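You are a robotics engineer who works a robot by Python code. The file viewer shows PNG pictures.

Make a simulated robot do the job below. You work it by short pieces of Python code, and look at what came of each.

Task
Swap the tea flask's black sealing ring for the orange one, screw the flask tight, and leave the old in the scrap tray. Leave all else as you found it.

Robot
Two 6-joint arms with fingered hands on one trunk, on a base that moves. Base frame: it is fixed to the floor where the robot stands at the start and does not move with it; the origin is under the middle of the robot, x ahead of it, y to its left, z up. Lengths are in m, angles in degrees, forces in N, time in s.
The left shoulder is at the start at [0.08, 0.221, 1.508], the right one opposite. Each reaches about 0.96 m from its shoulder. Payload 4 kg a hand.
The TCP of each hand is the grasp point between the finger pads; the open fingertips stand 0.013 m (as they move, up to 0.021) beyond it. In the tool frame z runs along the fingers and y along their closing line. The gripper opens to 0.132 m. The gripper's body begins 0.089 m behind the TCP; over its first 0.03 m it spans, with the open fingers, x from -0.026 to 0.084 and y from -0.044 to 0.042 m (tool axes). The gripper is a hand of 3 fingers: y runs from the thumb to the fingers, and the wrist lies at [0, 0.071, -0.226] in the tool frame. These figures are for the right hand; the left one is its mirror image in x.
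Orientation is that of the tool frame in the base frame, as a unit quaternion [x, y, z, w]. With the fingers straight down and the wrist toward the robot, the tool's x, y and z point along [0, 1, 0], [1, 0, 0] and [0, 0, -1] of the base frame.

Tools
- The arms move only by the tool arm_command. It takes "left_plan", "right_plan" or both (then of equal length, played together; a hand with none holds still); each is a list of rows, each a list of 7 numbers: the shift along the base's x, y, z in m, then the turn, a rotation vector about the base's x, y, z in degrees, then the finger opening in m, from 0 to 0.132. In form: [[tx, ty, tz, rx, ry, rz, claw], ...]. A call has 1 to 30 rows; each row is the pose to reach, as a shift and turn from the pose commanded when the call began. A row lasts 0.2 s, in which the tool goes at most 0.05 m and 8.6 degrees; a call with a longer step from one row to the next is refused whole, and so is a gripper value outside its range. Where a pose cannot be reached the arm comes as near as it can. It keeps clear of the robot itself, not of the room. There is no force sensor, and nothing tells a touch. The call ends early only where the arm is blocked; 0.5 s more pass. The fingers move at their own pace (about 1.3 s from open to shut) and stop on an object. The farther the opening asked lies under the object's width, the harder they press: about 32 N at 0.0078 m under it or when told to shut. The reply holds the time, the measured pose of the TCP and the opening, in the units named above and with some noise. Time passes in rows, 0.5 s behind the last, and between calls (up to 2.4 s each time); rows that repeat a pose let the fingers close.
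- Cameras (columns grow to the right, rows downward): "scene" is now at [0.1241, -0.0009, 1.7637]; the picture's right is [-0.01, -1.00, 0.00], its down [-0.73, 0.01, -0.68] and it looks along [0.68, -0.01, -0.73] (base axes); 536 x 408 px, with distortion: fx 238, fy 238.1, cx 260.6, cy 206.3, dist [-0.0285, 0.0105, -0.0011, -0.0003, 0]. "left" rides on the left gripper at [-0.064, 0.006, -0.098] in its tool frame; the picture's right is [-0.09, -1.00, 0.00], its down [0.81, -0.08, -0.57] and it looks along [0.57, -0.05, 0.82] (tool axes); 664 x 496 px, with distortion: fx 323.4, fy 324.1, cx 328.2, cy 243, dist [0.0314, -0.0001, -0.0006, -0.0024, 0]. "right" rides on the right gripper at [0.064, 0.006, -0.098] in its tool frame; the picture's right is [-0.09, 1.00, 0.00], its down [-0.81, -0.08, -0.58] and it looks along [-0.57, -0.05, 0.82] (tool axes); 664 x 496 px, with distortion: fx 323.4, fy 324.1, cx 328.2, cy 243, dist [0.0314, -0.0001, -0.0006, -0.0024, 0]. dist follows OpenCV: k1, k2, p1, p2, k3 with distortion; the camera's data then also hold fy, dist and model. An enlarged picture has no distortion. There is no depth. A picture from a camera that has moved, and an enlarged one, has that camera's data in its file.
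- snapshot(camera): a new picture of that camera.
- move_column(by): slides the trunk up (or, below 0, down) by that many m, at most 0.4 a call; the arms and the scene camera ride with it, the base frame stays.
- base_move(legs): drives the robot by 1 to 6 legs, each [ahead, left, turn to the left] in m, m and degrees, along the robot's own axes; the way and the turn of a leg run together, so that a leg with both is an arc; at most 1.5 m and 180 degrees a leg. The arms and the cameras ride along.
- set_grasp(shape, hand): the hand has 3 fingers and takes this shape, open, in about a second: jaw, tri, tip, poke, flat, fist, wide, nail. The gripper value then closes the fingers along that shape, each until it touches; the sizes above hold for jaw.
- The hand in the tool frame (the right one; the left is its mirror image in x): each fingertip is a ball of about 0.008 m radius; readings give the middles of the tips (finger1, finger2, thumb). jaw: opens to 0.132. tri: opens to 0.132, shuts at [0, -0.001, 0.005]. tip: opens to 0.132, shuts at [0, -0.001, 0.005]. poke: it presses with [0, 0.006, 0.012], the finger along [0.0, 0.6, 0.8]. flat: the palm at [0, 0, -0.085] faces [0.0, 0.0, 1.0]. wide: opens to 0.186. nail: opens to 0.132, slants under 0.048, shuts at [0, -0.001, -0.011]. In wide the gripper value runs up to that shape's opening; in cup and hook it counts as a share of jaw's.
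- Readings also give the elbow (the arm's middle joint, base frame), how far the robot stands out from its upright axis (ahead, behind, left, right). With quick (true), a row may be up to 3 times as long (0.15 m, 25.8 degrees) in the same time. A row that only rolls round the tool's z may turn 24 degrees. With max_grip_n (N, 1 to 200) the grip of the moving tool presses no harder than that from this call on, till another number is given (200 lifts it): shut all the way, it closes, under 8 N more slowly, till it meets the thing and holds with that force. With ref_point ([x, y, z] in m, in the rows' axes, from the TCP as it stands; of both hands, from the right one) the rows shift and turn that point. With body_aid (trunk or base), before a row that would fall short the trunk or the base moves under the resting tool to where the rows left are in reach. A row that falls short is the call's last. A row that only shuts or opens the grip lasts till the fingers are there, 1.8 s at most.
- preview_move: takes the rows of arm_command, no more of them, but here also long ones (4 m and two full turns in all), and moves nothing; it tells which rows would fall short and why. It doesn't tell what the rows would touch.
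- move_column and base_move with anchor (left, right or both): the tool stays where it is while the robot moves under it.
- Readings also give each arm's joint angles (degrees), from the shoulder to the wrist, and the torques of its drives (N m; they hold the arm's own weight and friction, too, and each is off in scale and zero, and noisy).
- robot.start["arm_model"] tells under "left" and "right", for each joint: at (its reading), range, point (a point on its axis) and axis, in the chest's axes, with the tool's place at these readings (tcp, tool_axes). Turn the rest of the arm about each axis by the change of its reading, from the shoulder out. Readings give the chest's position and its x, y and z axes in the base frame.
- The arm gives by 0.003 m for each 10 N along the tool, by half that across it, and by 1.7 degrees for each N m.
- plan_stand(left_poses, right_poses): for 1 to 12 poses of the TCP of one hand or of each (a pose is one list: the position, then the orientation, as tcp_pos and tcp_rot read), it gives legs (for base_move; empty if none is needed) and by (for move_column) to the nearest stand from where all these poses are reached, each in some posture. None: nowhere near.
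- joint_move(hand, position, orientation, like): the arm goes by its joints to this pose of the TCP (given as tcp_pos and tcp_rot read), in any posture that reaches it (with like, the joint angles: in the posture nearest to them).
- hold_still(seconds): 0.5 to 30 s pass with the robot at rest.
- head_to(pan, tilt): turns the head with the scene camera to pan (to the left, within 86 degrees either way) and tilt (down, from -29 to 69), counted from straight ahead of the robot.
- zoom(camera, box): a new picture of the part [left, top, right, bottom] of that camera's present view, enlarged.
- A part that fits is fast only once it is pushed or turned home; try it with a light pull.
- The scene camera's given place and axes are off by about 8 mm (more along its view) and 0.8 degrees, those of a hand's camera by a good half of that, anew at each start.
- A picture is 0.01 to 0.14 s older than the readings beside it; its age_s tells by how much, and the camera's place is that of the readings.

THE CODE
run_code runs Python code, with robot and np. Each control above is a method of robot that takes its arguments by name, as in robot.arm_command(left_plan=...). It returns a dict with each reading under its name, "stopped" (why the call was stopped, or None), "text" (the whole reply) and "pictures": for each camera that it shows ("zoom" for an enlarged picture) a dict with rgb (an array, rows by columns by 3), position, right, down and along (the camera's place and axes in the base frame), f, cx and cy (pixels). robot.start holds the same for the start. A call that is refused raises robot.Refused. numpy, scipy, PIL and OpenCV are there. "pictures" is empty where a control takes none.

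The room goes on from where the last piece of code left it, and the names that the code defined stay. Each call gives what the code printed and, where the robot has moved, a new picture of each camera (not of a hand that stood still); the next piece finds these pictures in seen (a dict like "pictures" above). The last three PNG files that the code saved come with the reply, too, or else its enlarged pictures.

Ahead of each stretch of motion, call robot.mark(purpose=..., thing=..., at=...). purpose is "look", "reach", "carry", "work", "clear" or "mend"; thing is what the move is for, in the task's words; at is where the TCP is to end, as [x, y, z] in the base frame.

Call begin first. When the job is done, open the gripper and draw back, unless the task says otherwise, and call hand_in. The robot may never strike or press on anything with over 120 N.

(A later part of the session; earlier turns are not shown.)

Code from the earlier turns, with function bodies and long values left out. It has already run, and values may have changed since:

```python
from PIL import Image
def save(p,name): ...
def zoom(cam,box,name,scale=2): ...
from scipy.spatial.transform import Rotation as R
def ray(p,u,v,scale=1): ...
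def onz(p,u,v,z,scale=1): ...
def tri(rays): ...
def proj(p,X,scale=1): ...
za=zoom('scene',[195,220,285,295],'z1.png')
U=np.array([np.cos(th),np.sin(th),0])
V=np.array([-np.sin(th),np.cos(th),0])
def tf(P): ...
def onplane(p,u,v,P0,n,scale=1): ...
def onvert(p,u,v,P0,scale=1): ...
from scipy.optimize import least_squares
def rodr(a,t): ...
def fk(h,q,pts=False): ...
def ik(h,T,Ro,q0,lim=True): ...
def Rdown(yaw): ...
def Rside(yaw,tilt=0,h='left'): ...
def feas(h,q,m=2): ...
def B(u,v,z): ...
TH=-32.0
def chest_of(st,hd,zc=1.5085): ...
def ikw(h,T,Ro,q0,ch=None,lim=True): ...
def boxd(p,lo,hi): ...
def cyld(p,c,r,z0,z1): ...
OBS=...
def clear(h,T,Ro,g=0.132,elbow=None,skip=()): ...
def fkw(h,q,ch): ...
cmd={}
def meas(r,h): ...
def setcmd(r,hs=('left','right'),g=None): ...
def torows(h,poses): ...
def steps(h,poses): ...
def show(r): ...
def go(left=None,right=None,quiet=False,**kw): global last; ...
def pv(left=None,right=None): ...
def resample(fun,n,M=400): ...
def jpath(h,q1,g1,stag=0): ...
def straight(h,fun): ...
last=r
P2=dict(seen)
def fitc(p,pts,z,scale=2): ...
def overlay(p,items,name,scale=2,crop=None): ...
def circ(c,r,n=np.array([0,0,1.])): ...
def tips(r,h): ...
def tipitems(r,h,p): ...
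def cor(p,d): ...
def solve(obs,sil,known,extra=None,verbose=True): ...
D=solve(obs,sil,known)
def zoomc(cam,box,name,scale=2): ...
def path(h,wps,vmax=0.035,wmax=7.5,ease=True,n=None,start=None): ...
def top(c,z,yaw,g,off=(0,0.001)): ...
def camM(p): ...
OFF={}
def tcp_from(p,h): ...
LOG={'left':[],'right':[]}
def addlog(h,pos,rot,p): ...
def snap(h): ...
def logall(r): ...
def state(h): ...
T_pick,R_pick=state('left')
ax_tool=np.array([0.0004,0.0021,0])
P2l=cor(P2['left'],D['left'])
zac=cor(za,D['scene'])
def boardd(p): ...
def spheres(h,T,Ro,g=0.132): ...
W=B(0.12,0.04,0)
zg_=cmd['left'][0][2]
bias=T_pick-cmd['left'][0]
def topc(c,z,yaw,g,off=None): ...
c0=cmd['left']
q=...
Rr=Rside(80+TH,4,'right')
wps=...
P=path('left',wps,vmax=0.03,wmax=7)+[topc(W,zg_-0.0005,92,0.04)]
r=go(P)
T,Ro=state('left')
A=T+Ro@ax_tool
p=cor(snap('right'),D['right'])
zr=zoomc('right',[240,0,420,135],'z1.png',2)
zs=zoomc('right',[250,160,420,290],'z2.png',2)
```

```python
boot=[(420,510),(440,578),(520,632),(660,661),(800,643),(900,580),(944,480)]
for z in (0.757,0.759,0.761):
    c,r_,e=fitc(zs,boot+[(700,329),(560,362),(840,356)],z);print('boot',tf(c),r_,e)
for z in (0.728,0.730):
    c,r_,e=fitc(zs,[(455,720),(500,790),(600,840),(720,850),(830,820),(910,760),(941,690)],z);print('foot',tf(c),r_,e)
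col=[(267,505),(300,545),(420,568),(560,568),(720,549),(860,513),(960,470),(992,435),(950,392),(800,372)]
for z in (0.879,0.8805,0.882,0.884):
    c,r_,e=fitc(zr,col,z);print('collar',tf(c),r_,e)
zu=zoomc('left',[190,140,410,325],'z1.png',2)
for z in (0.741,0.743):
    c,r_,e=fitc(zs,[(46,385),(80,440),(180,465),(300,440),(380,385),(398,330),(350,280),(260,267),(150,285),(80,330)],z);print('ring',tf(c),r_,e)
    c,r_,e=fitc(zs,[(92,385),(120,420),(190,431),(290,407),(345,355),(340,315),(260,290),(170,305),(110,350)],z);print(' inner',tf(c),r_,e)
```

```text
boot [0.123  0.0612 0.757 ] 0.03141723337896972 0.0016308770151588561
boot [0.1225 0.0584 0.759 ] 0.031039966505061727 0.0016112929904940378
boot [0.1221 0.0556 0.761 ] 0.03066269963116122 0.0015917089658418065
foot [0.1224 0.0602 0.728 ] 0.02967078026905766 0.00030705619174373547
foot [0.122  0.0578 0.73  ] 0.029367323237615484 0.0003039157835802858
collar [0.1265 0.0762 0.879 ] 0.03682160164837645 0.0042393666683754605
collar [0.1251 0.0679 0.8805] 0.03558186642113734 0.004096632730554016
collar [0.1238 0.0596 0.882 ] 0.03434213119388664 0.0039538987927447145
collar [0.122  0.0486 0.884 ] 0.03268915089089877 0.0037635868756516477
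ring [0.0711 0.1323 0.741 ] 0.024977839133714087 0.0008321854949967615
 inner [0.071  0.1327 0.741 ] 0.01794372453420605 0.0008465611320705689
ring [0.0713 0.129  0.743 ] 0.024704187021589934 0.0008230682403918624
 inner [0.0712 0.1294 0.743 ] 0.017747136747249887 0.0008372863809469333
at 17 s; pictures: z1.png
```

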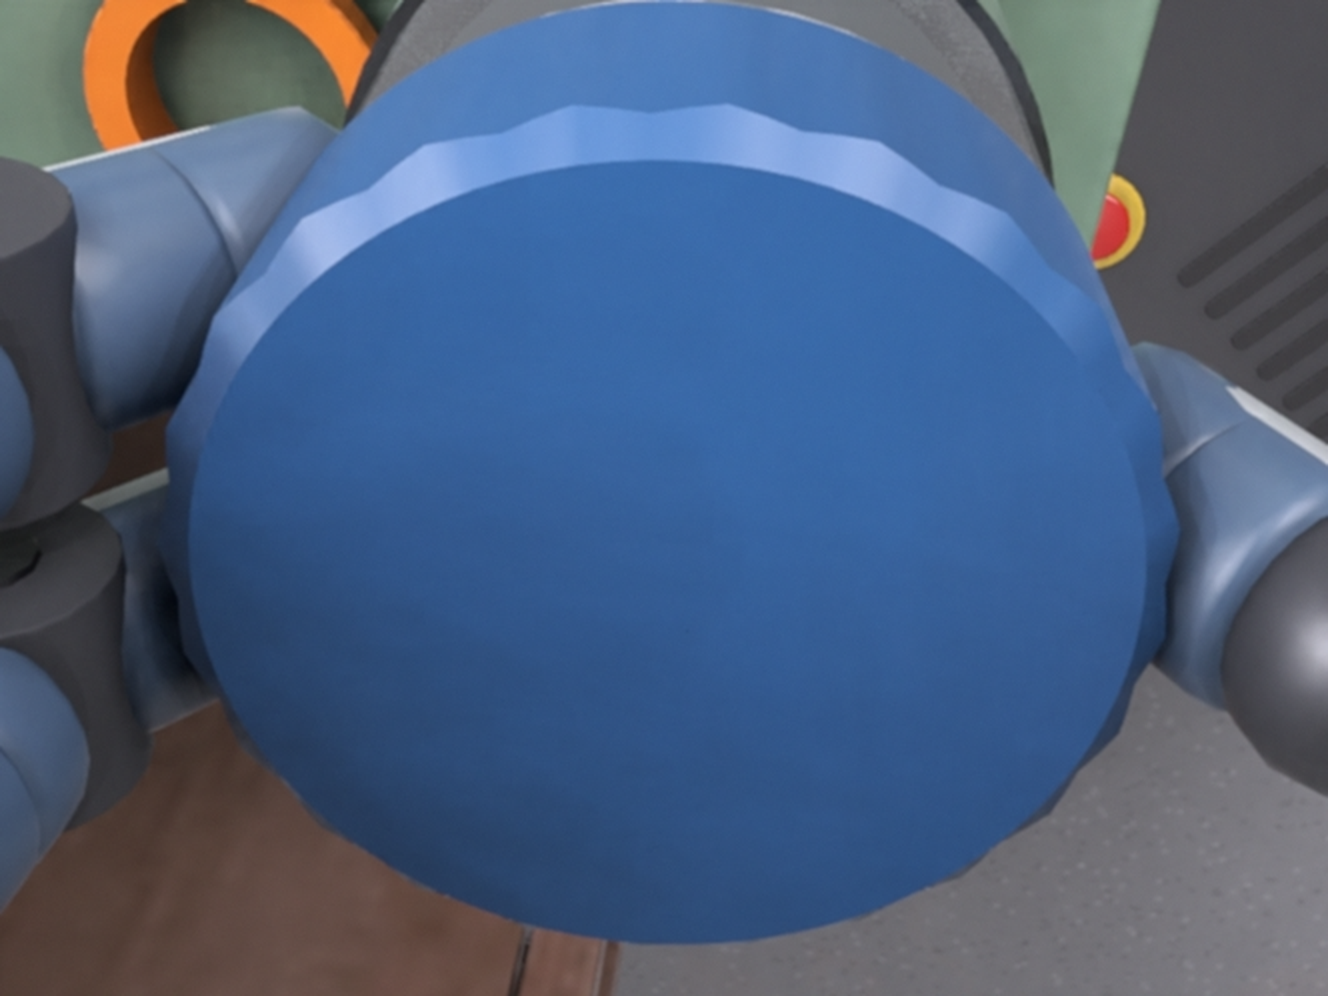

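```python
def circ_res(p,pts,c,n,r,scale=2):
    """distance (m) between each ray and the circle"""
    Cc=circ_dense(c,r,n);out=[]
    for u,v in pts:
        o,d=ray(p,u,v,scale);dist=np.linalg.norm(np.cross(Cc-o,d),axis=1);k=dist.argmin()
        X=o+d*((c-o)@n)/(d@n);out.append(np.sign(np.linalg.norm(X-c)-r)*dist[k])
    return np.array(out)
def circ_dense(c,r,n):
    n=np.array(n,float);n/=np.linalg.norm(n);a=np.cross(n,[1,0.1,0.05]);a/=np.linalg.norm(a);b=np.cross(n,a);t=np.linspace(0,2*np.pi,3000)
    return np.array(c)+r*(np.outer(np.cos(t),a)+np.outer(np.sin(t),b))
cap3=[(190,540),(215,410),(310,280),(470,188),(660,159),(860,197),(1010,292),(1110,410),(1146,555),(1120,700),(1010,840),(860,917),(690,944),(480,912),(310,810),(220,690)]
bootall=boot+[(700,329),(560,362),(840,356)]
foot=[(455,720),(500,790),(600,840),(720,850),(830,820),(910,760),(941,690)]
def res(x):
    b=B(x[0],x[1],x[2]);n=np.array([0,0,1.])+x[3]*U+x[4]*V;n/=np.linalg.norm(n)
    return np.r_[circ_res(zu,cap3,b+n*0.2052,n,0.0275),circ_res(zs,bootall,b+n*x[5],n,x[6]),circ_res(zs,foot,b+n*0.001,n,x[6]-0.0003),circ_res(zr,col,b+n*x[7],n,x[8]),(x[7]-0.151)*0.5,(x[5]-0.0295)*0.5]*1000
s=least_squares(res,[0.122,0.058,0.7295,0,0,0.0295,0.0295,0.151,0.030],x_scale=0.001,diff_step=None)
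print(s.x,np.degrees(s.x[3:5]),s.fun.round(1))
for z in (0.933,0.935,0.937,0.939):
    c,r_,e=fitc(zu,cap3,z);print(tf(c),r_,e)
```

```text
[ 0.1215  0.0571  0.731   0.0137 -0.0483  0.0298  0.0297  0.153   0.0301] [ 0.7873 -2.7655] [ 0.   0.3  0.4  0.5  0.5  0.6  0.4  0.6  0.4  0.4  0.2 -0.2 -0.3 -0.1  0.1  0.2 -0.1  0.4 -0.1 -0.1  0.3 -0.2 -0.4  0.5 -0.5  0.3 -0.2 -0.2 -0.2  0.   0.1
  0.2  0.2  1.   1.1  0.5  0.1 -0.4 -1.  -1.5 -1.3  0.2  0.1  1.   0.2]
[0.1224 0.0476 0.933 ] 0.028851260828070564 0.000751370504694527
[0.1239 0.0476 0.935 ] 0.028181000038089443 0.0007339149698632301
[0.1253 0.0475 0.937 ] 0.027510739248087335 0.0007164594350555359
[0.1268 0.0474 0.939 ] 0.026840478458094598 0.0006990039002370101
at 17 s; pictures: none, as the robot has not moved
```

```python
tgt=top(B(0.1215,0.057,0),0.918,92,0.04,(0,0.005));tgt=(tgt[0]-bias,tgt[1],0.04)
P=path('left',[tgt],n=4)+[tgt,(tgt[0],tgt[1],0.078)]
robot.mark(purpose='mend',thing='tea flask',at=list(map(float,tgt[0])))
r=go(P);logall(r)
T,Ro=state('left');print('state',tf(T),(T-cmd['left'][0])*1000,np.degrees(R.from_matrix(Ro@cmd['left'][1].T).as_rotvec()))
zr=zoomc('right',[240,0,420,135],'z1.png',2)
zs=zoomc('right',[250,160,420,290],'z2.png',2)
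zu=zoomc('left',[190,140,440,330],'z3.png',2)
```

```text
left uvz [0.1215 0.0543 0.9207] err mm [ 2.2 -0.5  1.5] deg [0.14 0.08 0.2 ] w 0.0769 q [ -17.    5.    0.   93.   38. -115.   71.] tq [-0.74  9.88 -1.3   8.48  0.41 -0.05  0.02]
right uvz [ 0.0997 -0.0658  0.8538] err mm [ 1.4  0.5 -0.3] deg [0. 0. 0.] w 0.0941 q [-25. -23.   0.  65. 125. -59. -54.] tq [-0.45 -1.17 -1.5   6.02  0.28 -0.97 -0.18]
t 19.7 chest [0.3123, -0.2583, 1.5081] stopped None
state [0.1204 0.0538 0.921 ] [ 0.9439 -0.3304  1.8375] [-0.0404 -0.0651  0.2392]
at 20 s; pictures: scene, left, z1.png, z2.png, z3.png
```

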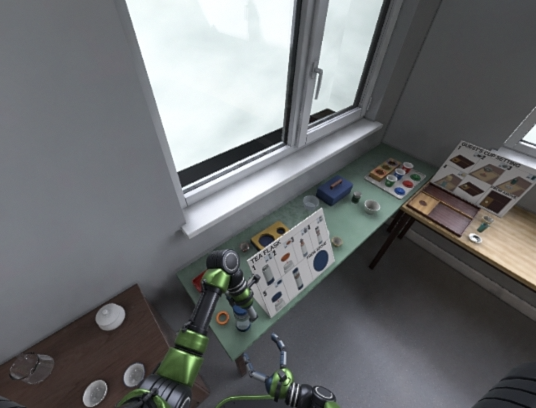

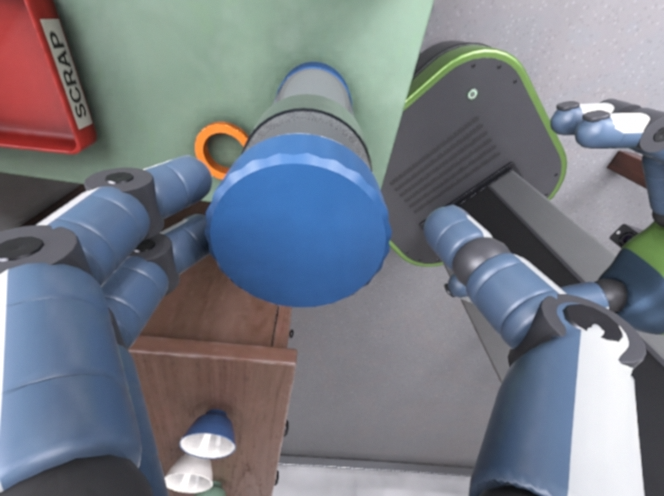

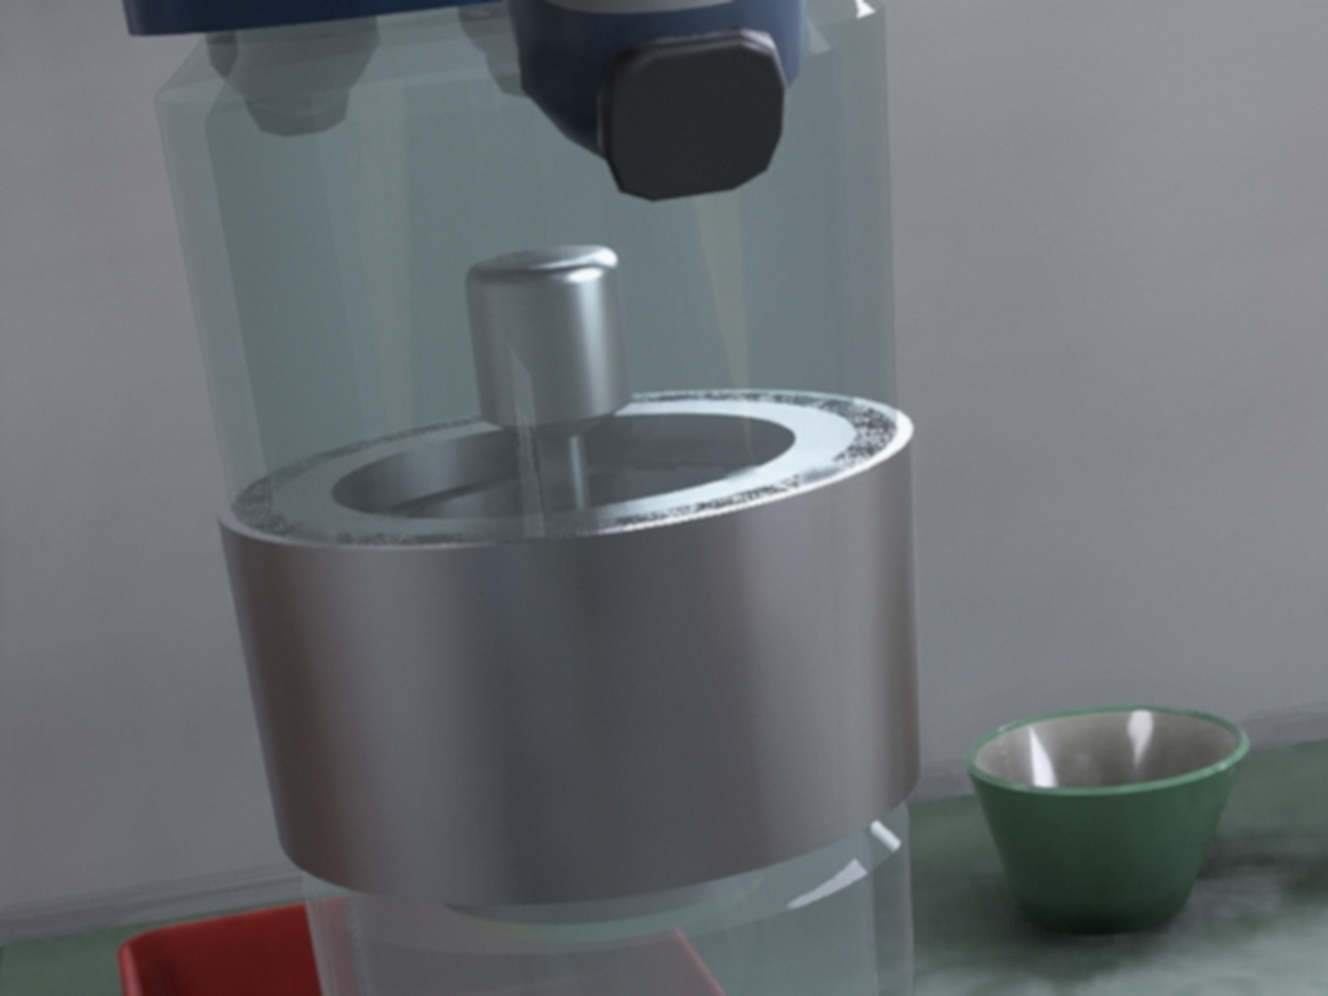

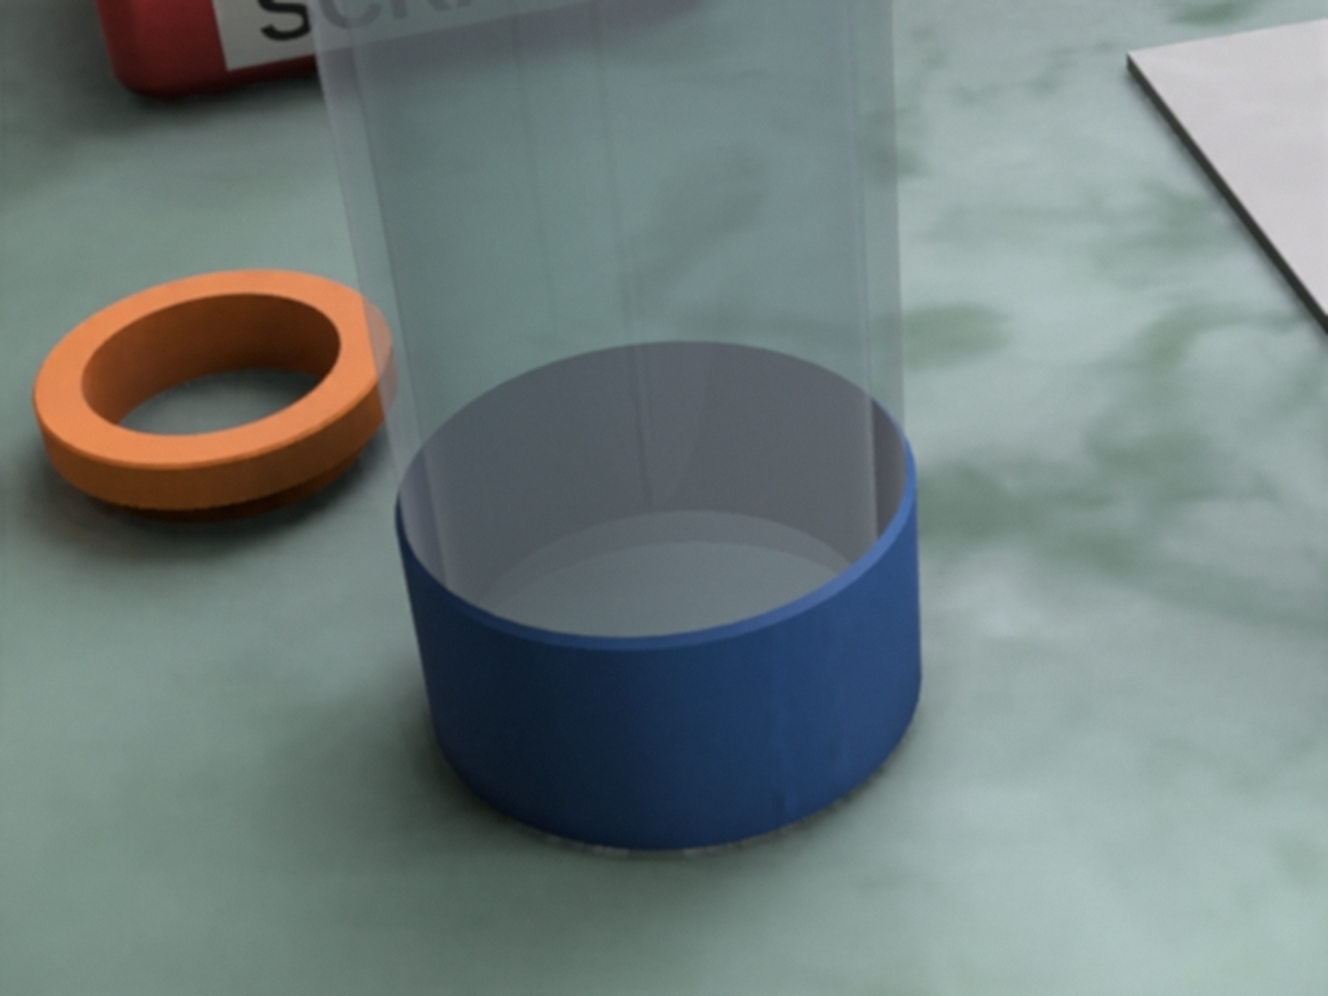

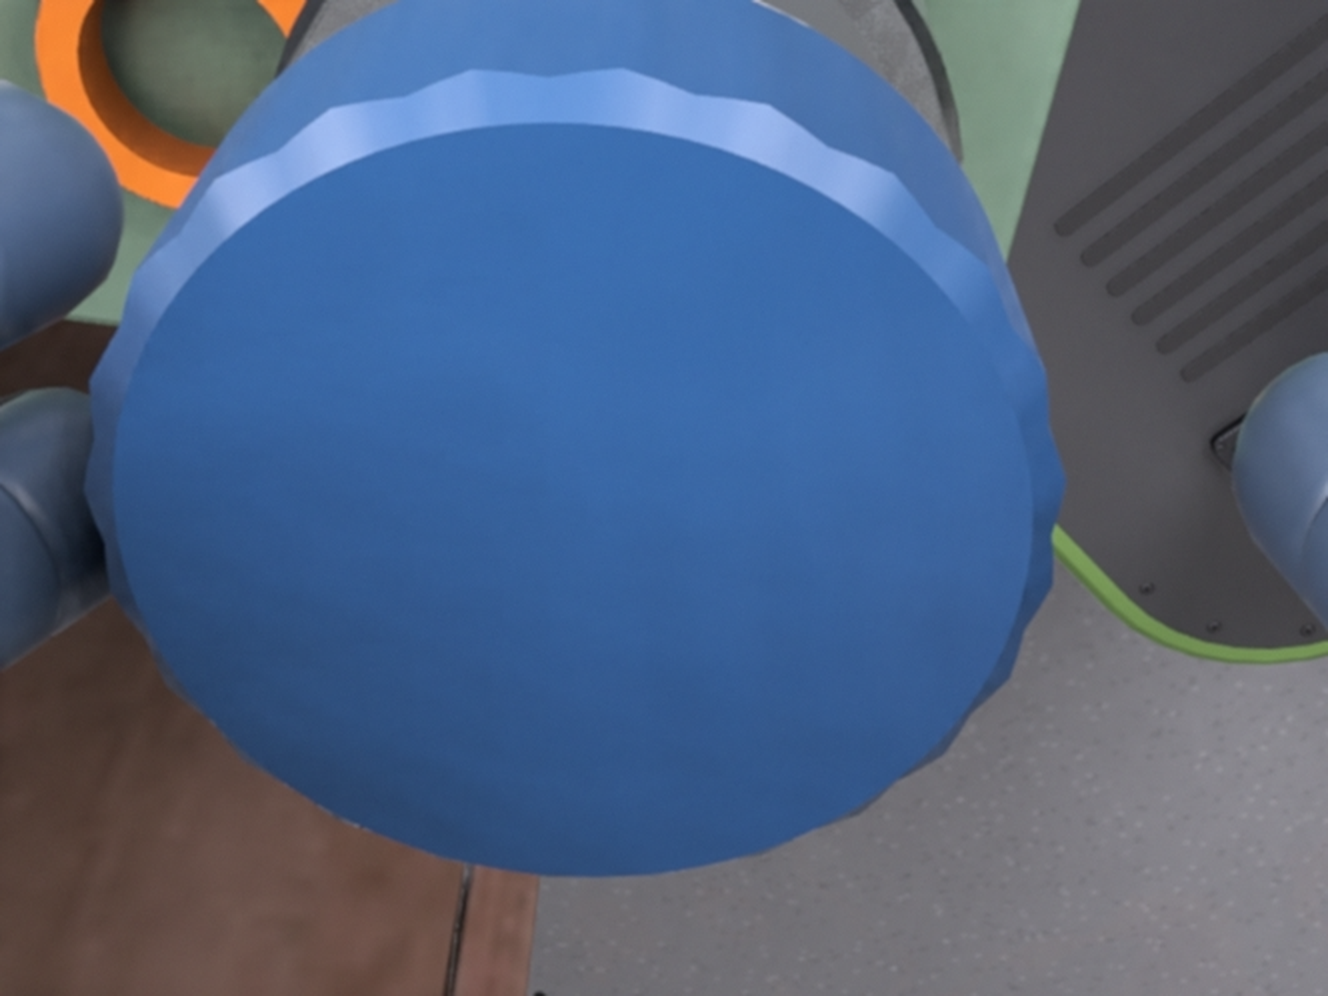

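```python
cap3=[(113,485),(140,350),(230,230),(380,149),(555,122),(740,155),(890,250),(995,370),(1031,510),(1000,660),(900,780),(760,853),(590,877),(400,845),(240,750),(145,635)]
bootall=[(396,510),(415,575),(490,627),(620,650),(770,632),(870,570),(917,485),(685,340),(540,372),(820,367)]
foot=[(435,725),(480,792),(570,835),(680,848),(800,822),(880,765),(921,690)]
col=[(218,515),(250,540),(370,551),(520,543),(660,524),(790,494),(885,455),(913,425),(870,399),(740,389)]
def res(x):
    b=B(x[0],x[1],x[2]);n=np.array([0,0,1.])+x[3]*U+x[4]*V;n/=np.linalg.norm(n)
    return np.r_[circ_res(zu,cap3,b+n*0.2052,n,0.0275),circ_res(zs,bootall,b+n*x[5],n,x[6]),circ_res(zs,foot,b+n*0.001,n,x[6]-0.0003),circ_res(zr,col,b+n*x[7],n,x[8]),(x[7]-0.151)*0.5,(x[5]-0.0295)*0.5]*1000
s=least_squares(res,[0.122,0.058,0.7295,0,0,0.0295,0.0295,0.151,0.030],x_scale=0.001)
print(s.x,np.degrees(s.x[3:5]),s.fun.round(1))
for z in (0.933,0.9347,0.937):
    c,r_,e=fitc(zu,cap3,z);print('cap',tf(c),r_,e)
for z in (0.757,0.759,0.761):
    c,r_,e=fitc(zs,bootall,z);print('boot',tf(c),r_,e)
for z in (0.879,0.8805,0.882):
    c,r_,e=fitc(zr,col,z);print('collar',tf(c),r_,e)
for T_,Ro_,c_,M_ in LOG['right'][2:]: print(tf(T_),tf(c_-M_@OFF['right'][1].T@OFF['right'][0]))
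A=fitc(zu,cap3,0.9347)[0]
for n,u,v in [('cap bot L',128,33),('glass top L',156,97),('glass top R',884,20),('knob top L',467,275),('knob top R',618,258),('knob bot L',482,420),('knob bot R',629,405),('collar bot L',284,850),('collar bot R',919,780),('collar top L',218,515),('collar top R',913,425),('body L',310,930),('body R',912,900)]:
    X=onvert(zr,u,v,A,2);print(n,tf(X),round(np.linalg.norm((X-A)[:2]),4))
```

```text
[0.1208 0.0591 0.7303 0.0022 0.0105 0.0295 0.0298 0.1524 0.0302] [0.1259 0.6027] [-0.   0.1  0.2  0.2  0.3  0.4 -0.   0.3  0.2  0.2  0.  -0.1 -0.2  0.   0.   0.3 -0.1  0.2  0.1 -0.1  0.5 -0.2 -0.3  0.6 -0.3  0.  -0.1 -0.3 -0.3  0.2  0.4
 -0.   0.1  0.5  0.6  0.2 -0.  -0.2 -0.4 -0.9 -0.8  0.1  0.3  0.7 -0. ]
cap [0.1196 0.0612 0.933 ] 0.028444040873070058 0.00036125009429128704
cap [0.1208 0.0612 0.9347] 0.02788634105169642 0.0003541670952821284
cap [0.1225 0.0611 0.937 ] 0.027131805999273603 0.0003445842142867431
boot [0.1214 0.0632 0.757 ] 0.030117133818712345 0.000718044368395232
boot [0.121  0.0604 0.759 ] 0.029756357048596367 0.0007094428284878905
boot [0.1206 0.0577 0.761 ] 0.029395580278466196 0.0007008412885943331
collar [0.1227 0.0831 0.879 ] 0.032845554669355306 0.0007028505755922732
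collar [0.1215 0.0747 0.8805] 0.03174965973752519 0.0006793999019182456
collar [0.1204 0.0663 0.882 ] 0.03065376480567583 0.0006559492282662074
[ 0.0987 -0.067   0.8541] [ 0.0984 -0.0653  0.8528]
[ 0.0988 -0.0661  0.8539] [ 0.0991 -0.066   0.8525]
[ 0.0988 -0.066   0.8538] [ 0.0991 -0.0658  0.8525]
[ 0.0971 -0.0668  0.8538] [ 0.0964 -0.0672  0.8527]
[ 0.0997 -0.0658  0.8538] [ 0.0983 -0.0658  0.853 ]
cap bot L [0.0904 0.0655 0.9156] 0.0307
glass top L [0.0916 0.0653 0.9114] 0.0295
glass top R [0.1485 0.0572 0.9108] 0.028
knob top L [0.1141 0.0621 0.8971] 0.0068
knob top R [0.1264 0.0604 0.8971] 0.0056
knob bot L [0.1138 0.0622 0.8866] 0.0071
knob bot R [0.1263 0.0604 0.8865] 0.0055
collar bot L [0.0907 0.0655 0.8532] 0.0304
collar bot R [0.1499 0.057  0.8531] 0.0294
collar top L [0.0904 0.0655 0.8817] 0.0307
collar top R [0.1501 0.057  0.8825] 0.0296
body L [0.0918 0.0653 0.8455] 0.0294
body R [0.149  0.0572 0.842 ] 0.0285
at 20 s; pictures: none, as the robot has not moved
```

```python
A=B(0.1208,0.0605,0)
biasL=state('left')[0]-cmd['left'][0];biasR=state('right')[0]-cmd['right'][0];print(biasL,biasR)
Rr=Rside(80+TH,4,'right')
def side(c,z,g,back=0.0):
    return (np.array([c[0],c[1],z])-Rr@np.array([0,0.002,0.002+back])-biasR,Rr,g)
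def topL(c,z,yaw,g,off=(0.0,0.002)):
    p,Ro,g=top(c,z,yaw,g,off);return (p-biasL,Ro,g)
PR=path('right',[side(A,0.826,0.09,0.055),side(A,0.82,0.078)],vmax=0.025)
PL=path('left',[topL(A,0.905,92,0.078),topL(A,0.877,89,0.078)],n=len(PR))
print(len(PR),ikw('left',PL[-1][0],PL[-1][1],last['left_joint angles']))
r=robot.preview_move(left_plan=torows('left',PL),right_plan=torows('right',PR));print(r['text'])
assert 'every row is in reach' in r['text']
robot.mark(purpose='reach',thing='tea flask body',at=list(map(float,PR[-1][0])))
r=go(PL,PR);logall(r)
for h in ('left','right'):
    T,Ro=state(h);print(h,'state',tf(T),(T-cmd[h][0])*1000,np.degrees(R.from_matrix(Ro@cmd[h][1].T).as_rotvec()),'axis in tool',Ro.T@(A+[0,0,T[2]]-T))
p=cor(snap('left'),D['left'])
overlay(p,[(circ([A[0],A[1],0.9355],0.0276),(255,255,0)),(circ([A[0],A[1],0.759],0.0297),(0,255,0))],'z1.png')
p=cor(snap('right'),D['right'])
overlay(p,[(circ([A[0],A[1],z],r_),(255,255,0)) for z,r_ in [(0.8822,0.030),(0.853,0.030),(0.7597,0.0297),(0.731,0.0295)]]+tipitems(r,'right',p)+tipitems(r,'left',p),'z2.png')
```

```text
[ 0.0009 -0.0003  0.0018] [ 0.0003  0.0013 -0.0011]
7 (array([ -16.594 ,    6.7603,    0.    ,   82.9013,   34.8119, -110.9238,   62.5279]), np.float64(2.4255748292079204e-12))
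every row is in reach
left fingertips at the last pose, as now bent (base frame): [[0.74, -0.044, 0.87], [0.72, -0.032, 0.87], [0.679, -0.117, 0.871]]
right fingertips at the last pose, as now bent (base frame): [[0.748, -0.11, 0.832], [0.746, -0.111, 0.808], [0.663, -0.036, 0.82]]
left uvz [0.1206 0.0589 0.8755] err mm [1.  0.1 0.3] deg [-0.04  0.25  0.12] w 0.077 q [ -17.    6.    0.   84.   35. -111.   63.] tq [-0.12  9.97 -2.36  9.34  0.48 -0.13  0.04]
right uvz [0.1192 0.0575 0.8195] err mm [ 0.1 -0.3 -1.8] deg [0.23 0.1  0.01] w 0.078 q [-28.   1.   0.  35. 130. -62. -61.] tq [-0.11  5.96 -1.51  5.31  0.1  -1.12 -0.19]
t 22.4 chest [0.3136, -0.258, 1.5082] stopped None
left state [0.1199 0.0579 0.8765] [-0.1229 -0.4233  1.3625] [-0.1506  0.2033  0.2107] axis in tool [-0.0009  0.0027 -0.    ]
right state [0.1184 0.0585 0.8181] [-0.0164  1.004  -3.2186] [ 0.2244  0.0483 -0.0974] axis in tool [0.0002 0.002  0.0024]
at 22 s; pictures: scene, right, left, z1.png, z2.png
```

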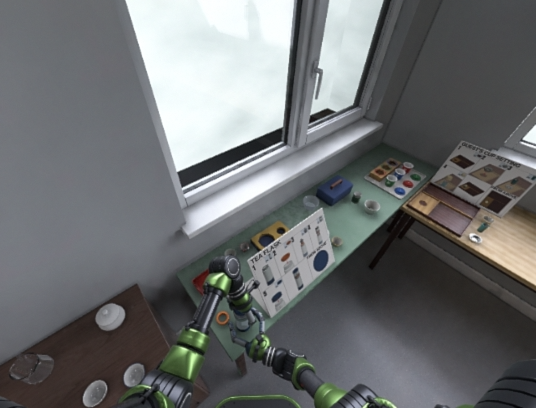

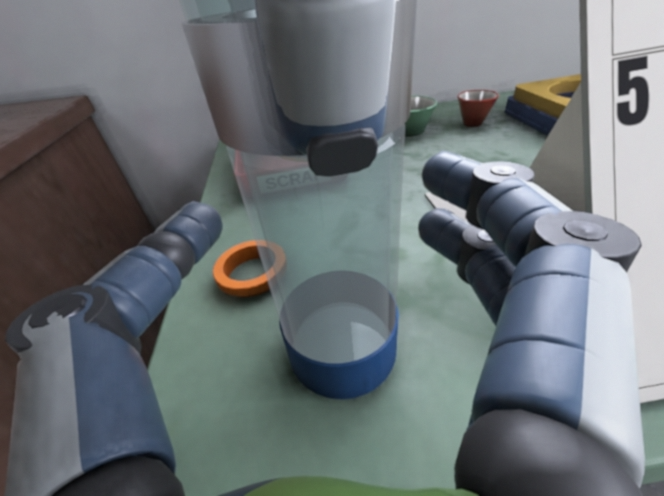

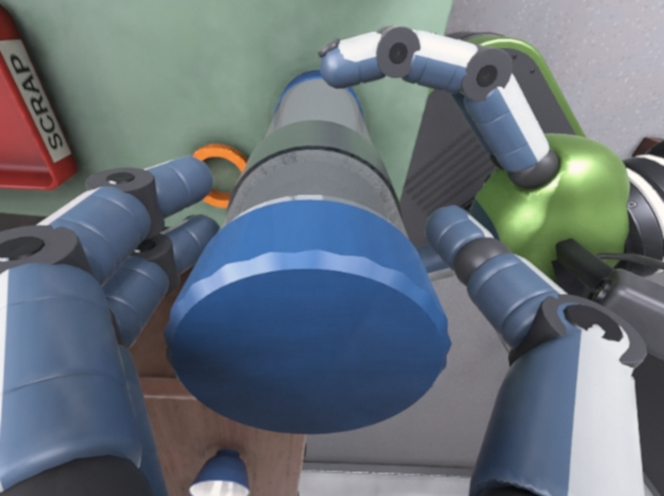

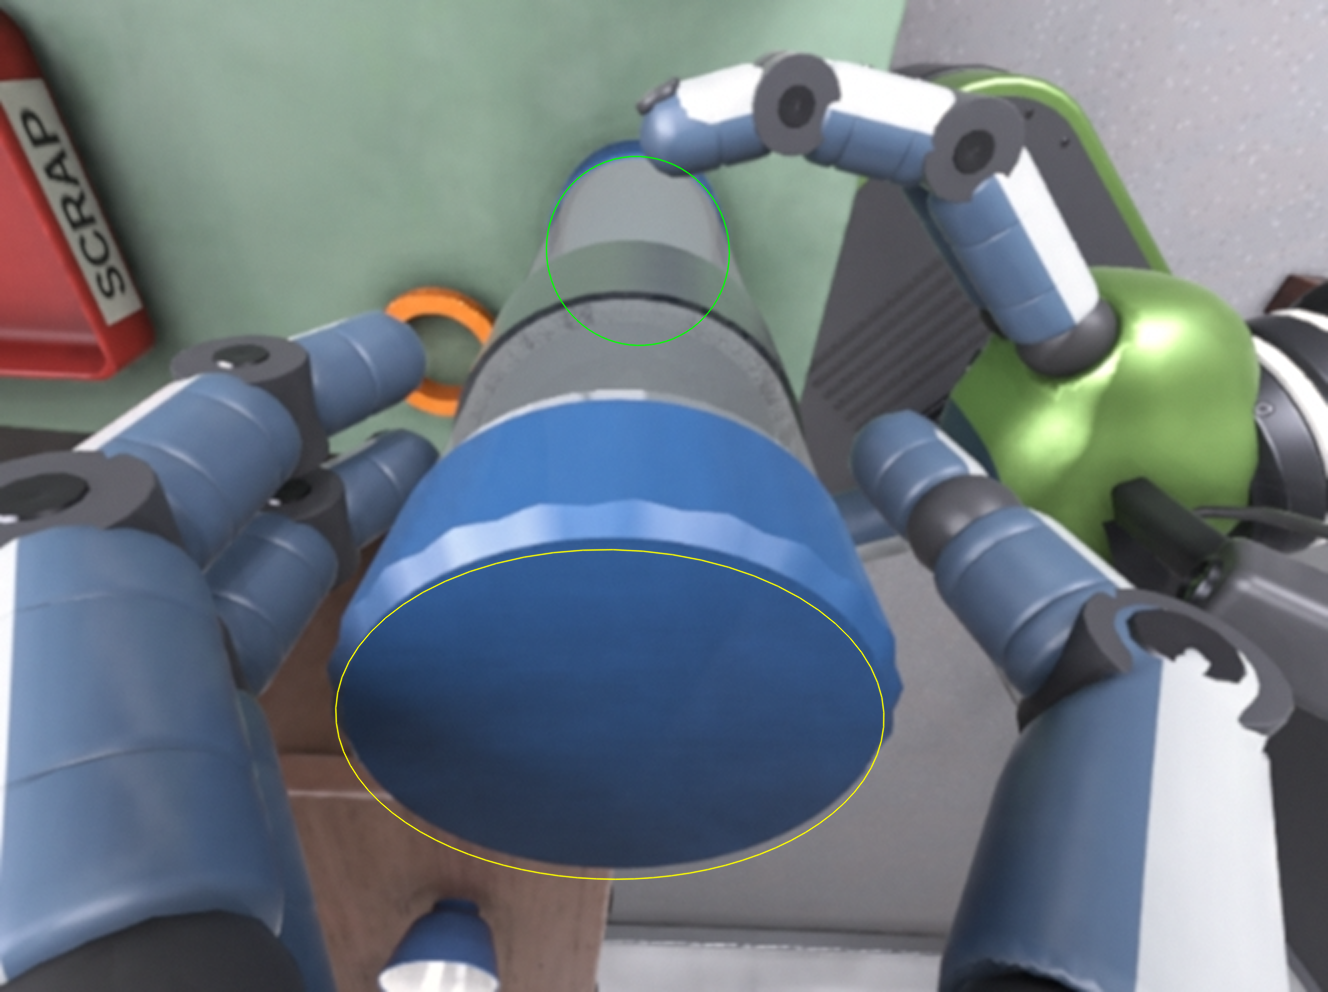

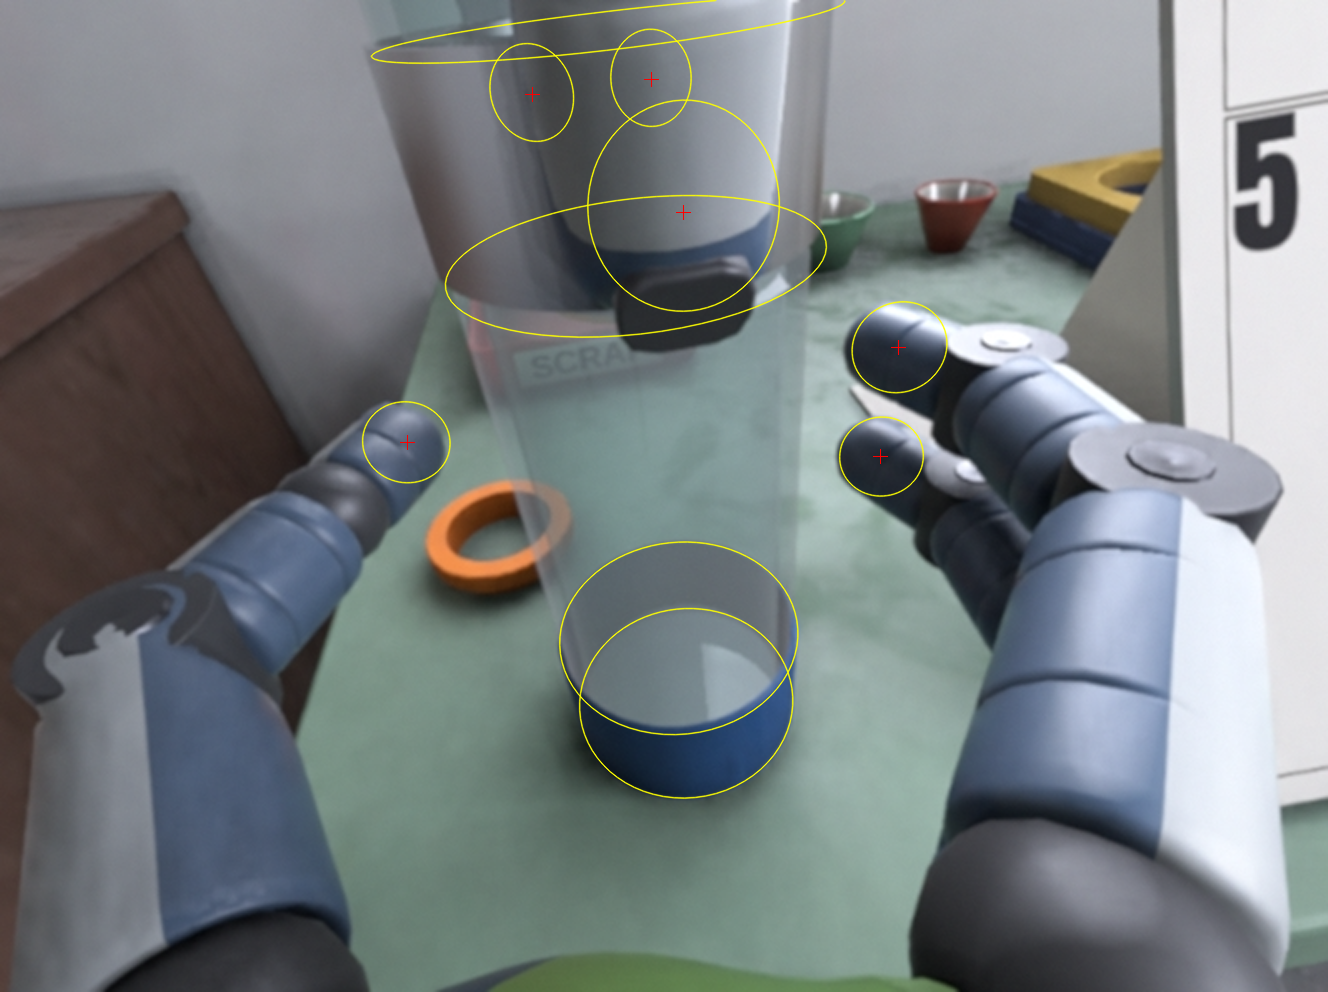

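```python
pl,Rl,_=cmd['left'];pr,Rr_,_=cmd['right']
d=Rl@np.array([-0.0012,0.0004,0])
robot.mark(purpose='reach',thing='tea flask body and upper chamber',at=list(map(float,pr)))
r=go([(pl+d,Rl,0.072),(pl+d,Rl,0.072),(pl+d,Rl,0.072),(pl+d,Rl,0.035)],[(pr,Rr_,0.066),(pr,Rr_,0.035),(pr,Rr_,0.035),(pr,Rr_,0.035)]);logall(r)
def report(r,A=None):
    for h in ('left','right'):
        T,Ro=state(h);print(h,'state',tf(T),((T-cmd[h][0])*1000).round(1),np.degrees(R.from_matrix(Ro@cmd[h][1].T).as_rotvec()).round(2),'tips',r[h+'_fingertips'])
report(r)
def ovl(A,dz=0):
    p=cor(snap('left'),D['left'])
    overlay(p,[(circ([A[0],A[1],0.9355+dz],0.0276),(255,255,0)),(circ([A[0],A[1],0.7597],0.0297),(0,255,0))],'z1.png')
    p=cor(snap('right'),D['right'])
    overlay(p,[(circ([A[0],A[1],z],r_),(255,255,0)) for z,r_ in [(0.8822+dz,0.030),(0.853+dz,0.030),(0.7597,0.0297),(0.731,0.0295)]],'z2.png')
ovl(A)
```

```text
left uvz [0.1222 0.0604 0.8748] err mm [ 2.   0.8 -0.4] deg [0.07 0.22 0.12] w 0.0514 q [ -17.    7.    0.   83.   35. -111.   63.] tq [-0.54 13.05 -2.04  8.7   0.72  0.1  -0.12]
right uvz [0.1196 0.0577 0.8195] err mm [ 0.6 -0.3 -1.8] deg [ 0.15  0.06 -0.06] w 0.0509 q [-28.   1.   0.  35. 130. -62. -61.] tq [-0.68  5.85 -1.51  5.   -0.11 -1.28 -0.22]
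t 24.8 chest [0.3137, -0.2578, 1.5082] stopped None
left state [0.1226 0.059  0.8755] [ 1.5 -0.5  0.3] [0.03 0.19 0.36] tips [[-0.0126, 0.0341, 0.0048], [0.012, 0.0357, 0.0045], [0.0002, -0.0329, 0.0033]]
right state [0.1188 0.0587 0.8179] [ 0.5  1.  -3.3] [ 0.26  0.12 -0.18] tips [[0.0117, 0.0337, 0.0049], [-0.0125, 0.0349, 0.0052], [0.0008, -0.0328, 0.0033]]
at 25 s; pictures: scene, right, left, z1.png, z2.png
```

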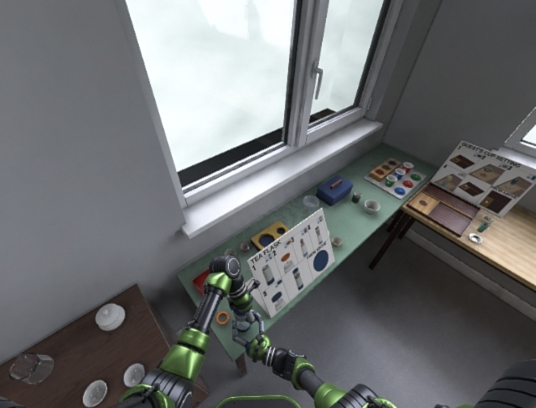

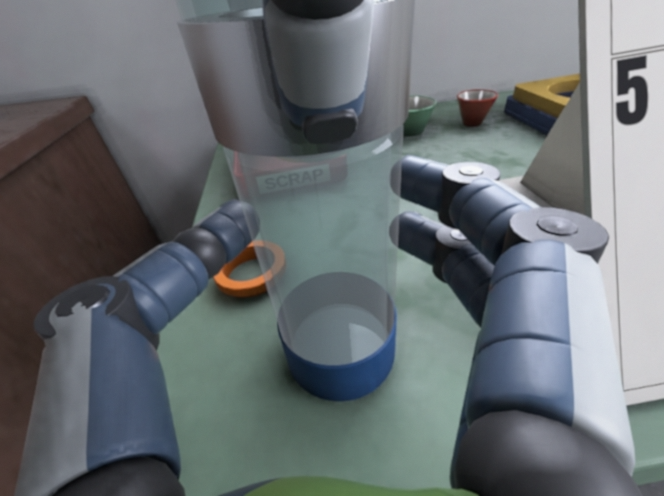

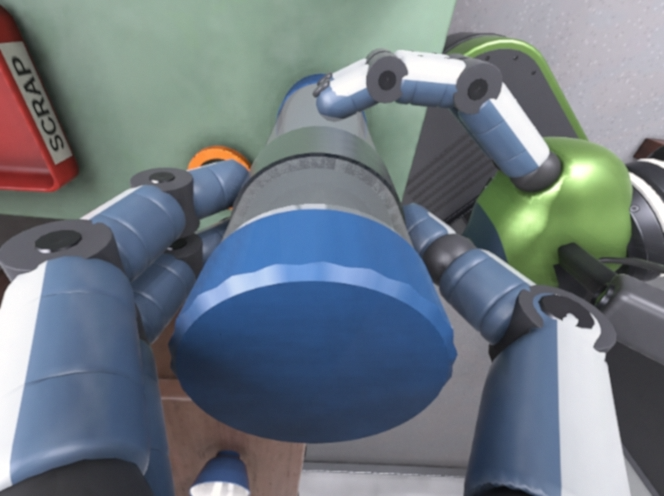

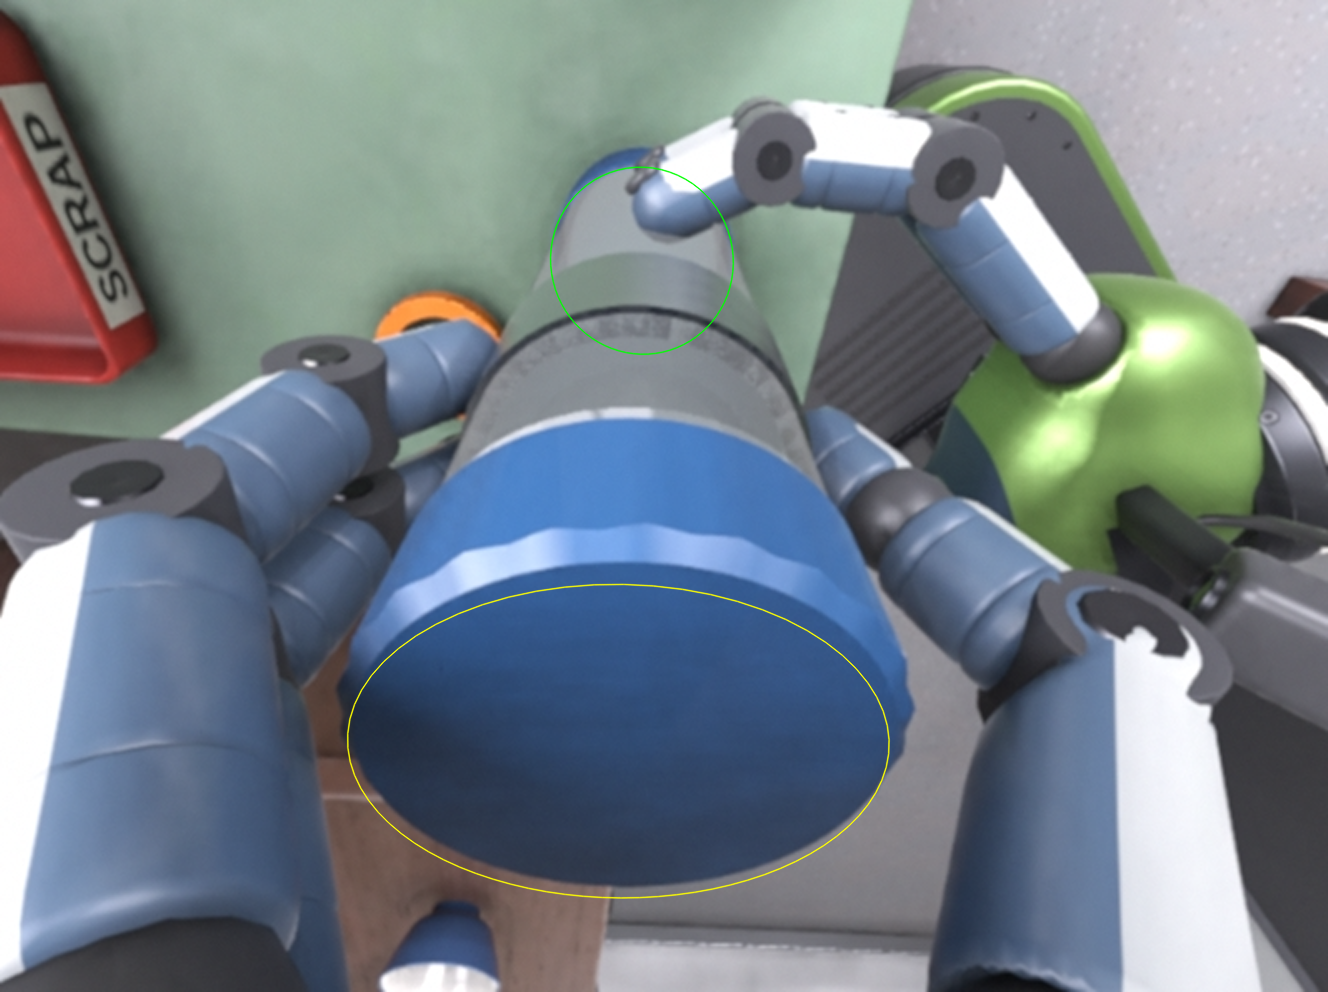

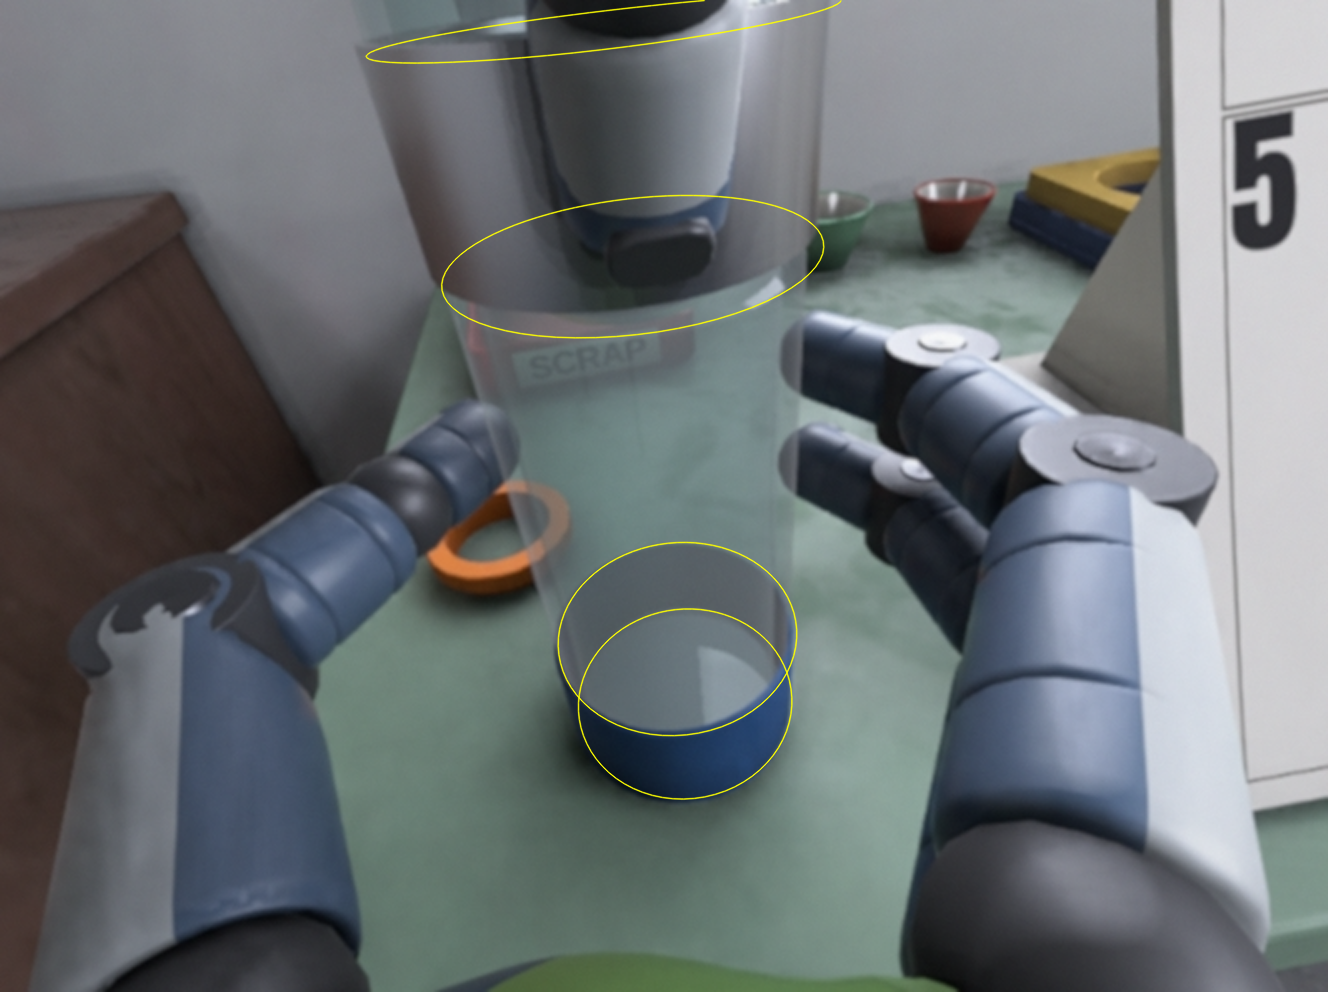

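```python
def zR(name=None): return zoomc('right',[170,0,430,195],name or 'tmp.png',2)
def zL(name=None): return zoomc('left',[160,190,470,450],name or 'tmp.png',2)
R0z=zR();L0z=zL()
AXO=np.array([0.0,0.002,0.0])
Ac=cmd['left'][0]+cmd['left'][1]@AXO   # commanded place of the flask's axis
z_col=Ac[2]; yaw=89.0
def onax(z,yw,g,c=None,off=None):
    c=Ac if c is None else c;Ro=Rdown(yw+TH);return (np.array([c[0],c[1],z])-Ro@(AXO if off is None else off),Ro,g)
def turn(y0,y1,z0,z1,g,step=8.3):
    n=int(np.ceil(abs(y1-y0)/step));return [onax(z0+(z1-z0)*t,y0+(y1-y0)*t,g) for t in np.linspace(0,1,n+1)[1:]]
P=turn(89,192,z_col,z_col+0.001,0.035)
print(min(clear('left',*p) for p in P))
r=robot.preview_move(left_plan=torows('left',P));print(r['text'])
assert 'every row is in reach' in r['text']
robot.mark(purpose='work',thing='upper chamber of the tea flask (unscrew)',at=list(map(float,P[-1][0])))
r=go(P);logall(r);report(r)
R1z=zR();L1z=zL()
def pair(a,b,name): Image.fromarray(np.hstack([a['rgb'],b['rgb']])).save(name)
pair(R0z,R1z,'z1.png');pair(L0z,L1z,'z2.png')
import os;os.remove('tmp.png')
```

```text
(np.float64(0.034), 'board', 9)
every row is in reach
left fingertips at the last pose, as now bent (base frame): [[0.681, -0.054, 0.871], [0.672, -0.077, 0.871], [0.74, -0.088, 0.873]]
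left uvz [0.1252 0.0612 0.8771] err mm [ 2.  -1.1  0.9] deg [0.03 0.16 0.05] w 0.0513 q [-23.  -9.   0. 100.  12. -53. 161.] tq [-1.36  8.14 -1.54 10.39 -0.06  1.12 -0.02]
right uvz [0.1195 0.0579 0.8195] err mm [ 0.6 -0.1 -1.8] deg [0.38 0.16 0.  ] w 0.0509 q [-28.   1.   0.  35. 130. -62. -60.] tq [-1.16  5.24 -1.29  5.14 -0.11 -1.22 -0.18]
t 27.9 chest [0.3124, -0.2596, 1.5079] stopped None
left state [0.124  0.0623 0.877 ] [1.5 0.5 0.9] [-0.07  0.21  0.05] tips [[-0.0126, 0.0341, 0.0048], [0.012, 0.0357, 0.0045], [-0.0006, -0.032, 0.0032]]
right state [0.1189 0.0575 0.8174] [-0.1 -0.2 -3.9] [0.29 0.11 0.05] tips [[0.0117, 0.0337, 0.0049], [-0.0125, 0.0349, 0.0052], [0.0008, -0.0328, 0.0033]]
at 28 s; pictures: scene, left, z1.png, z2.png
```

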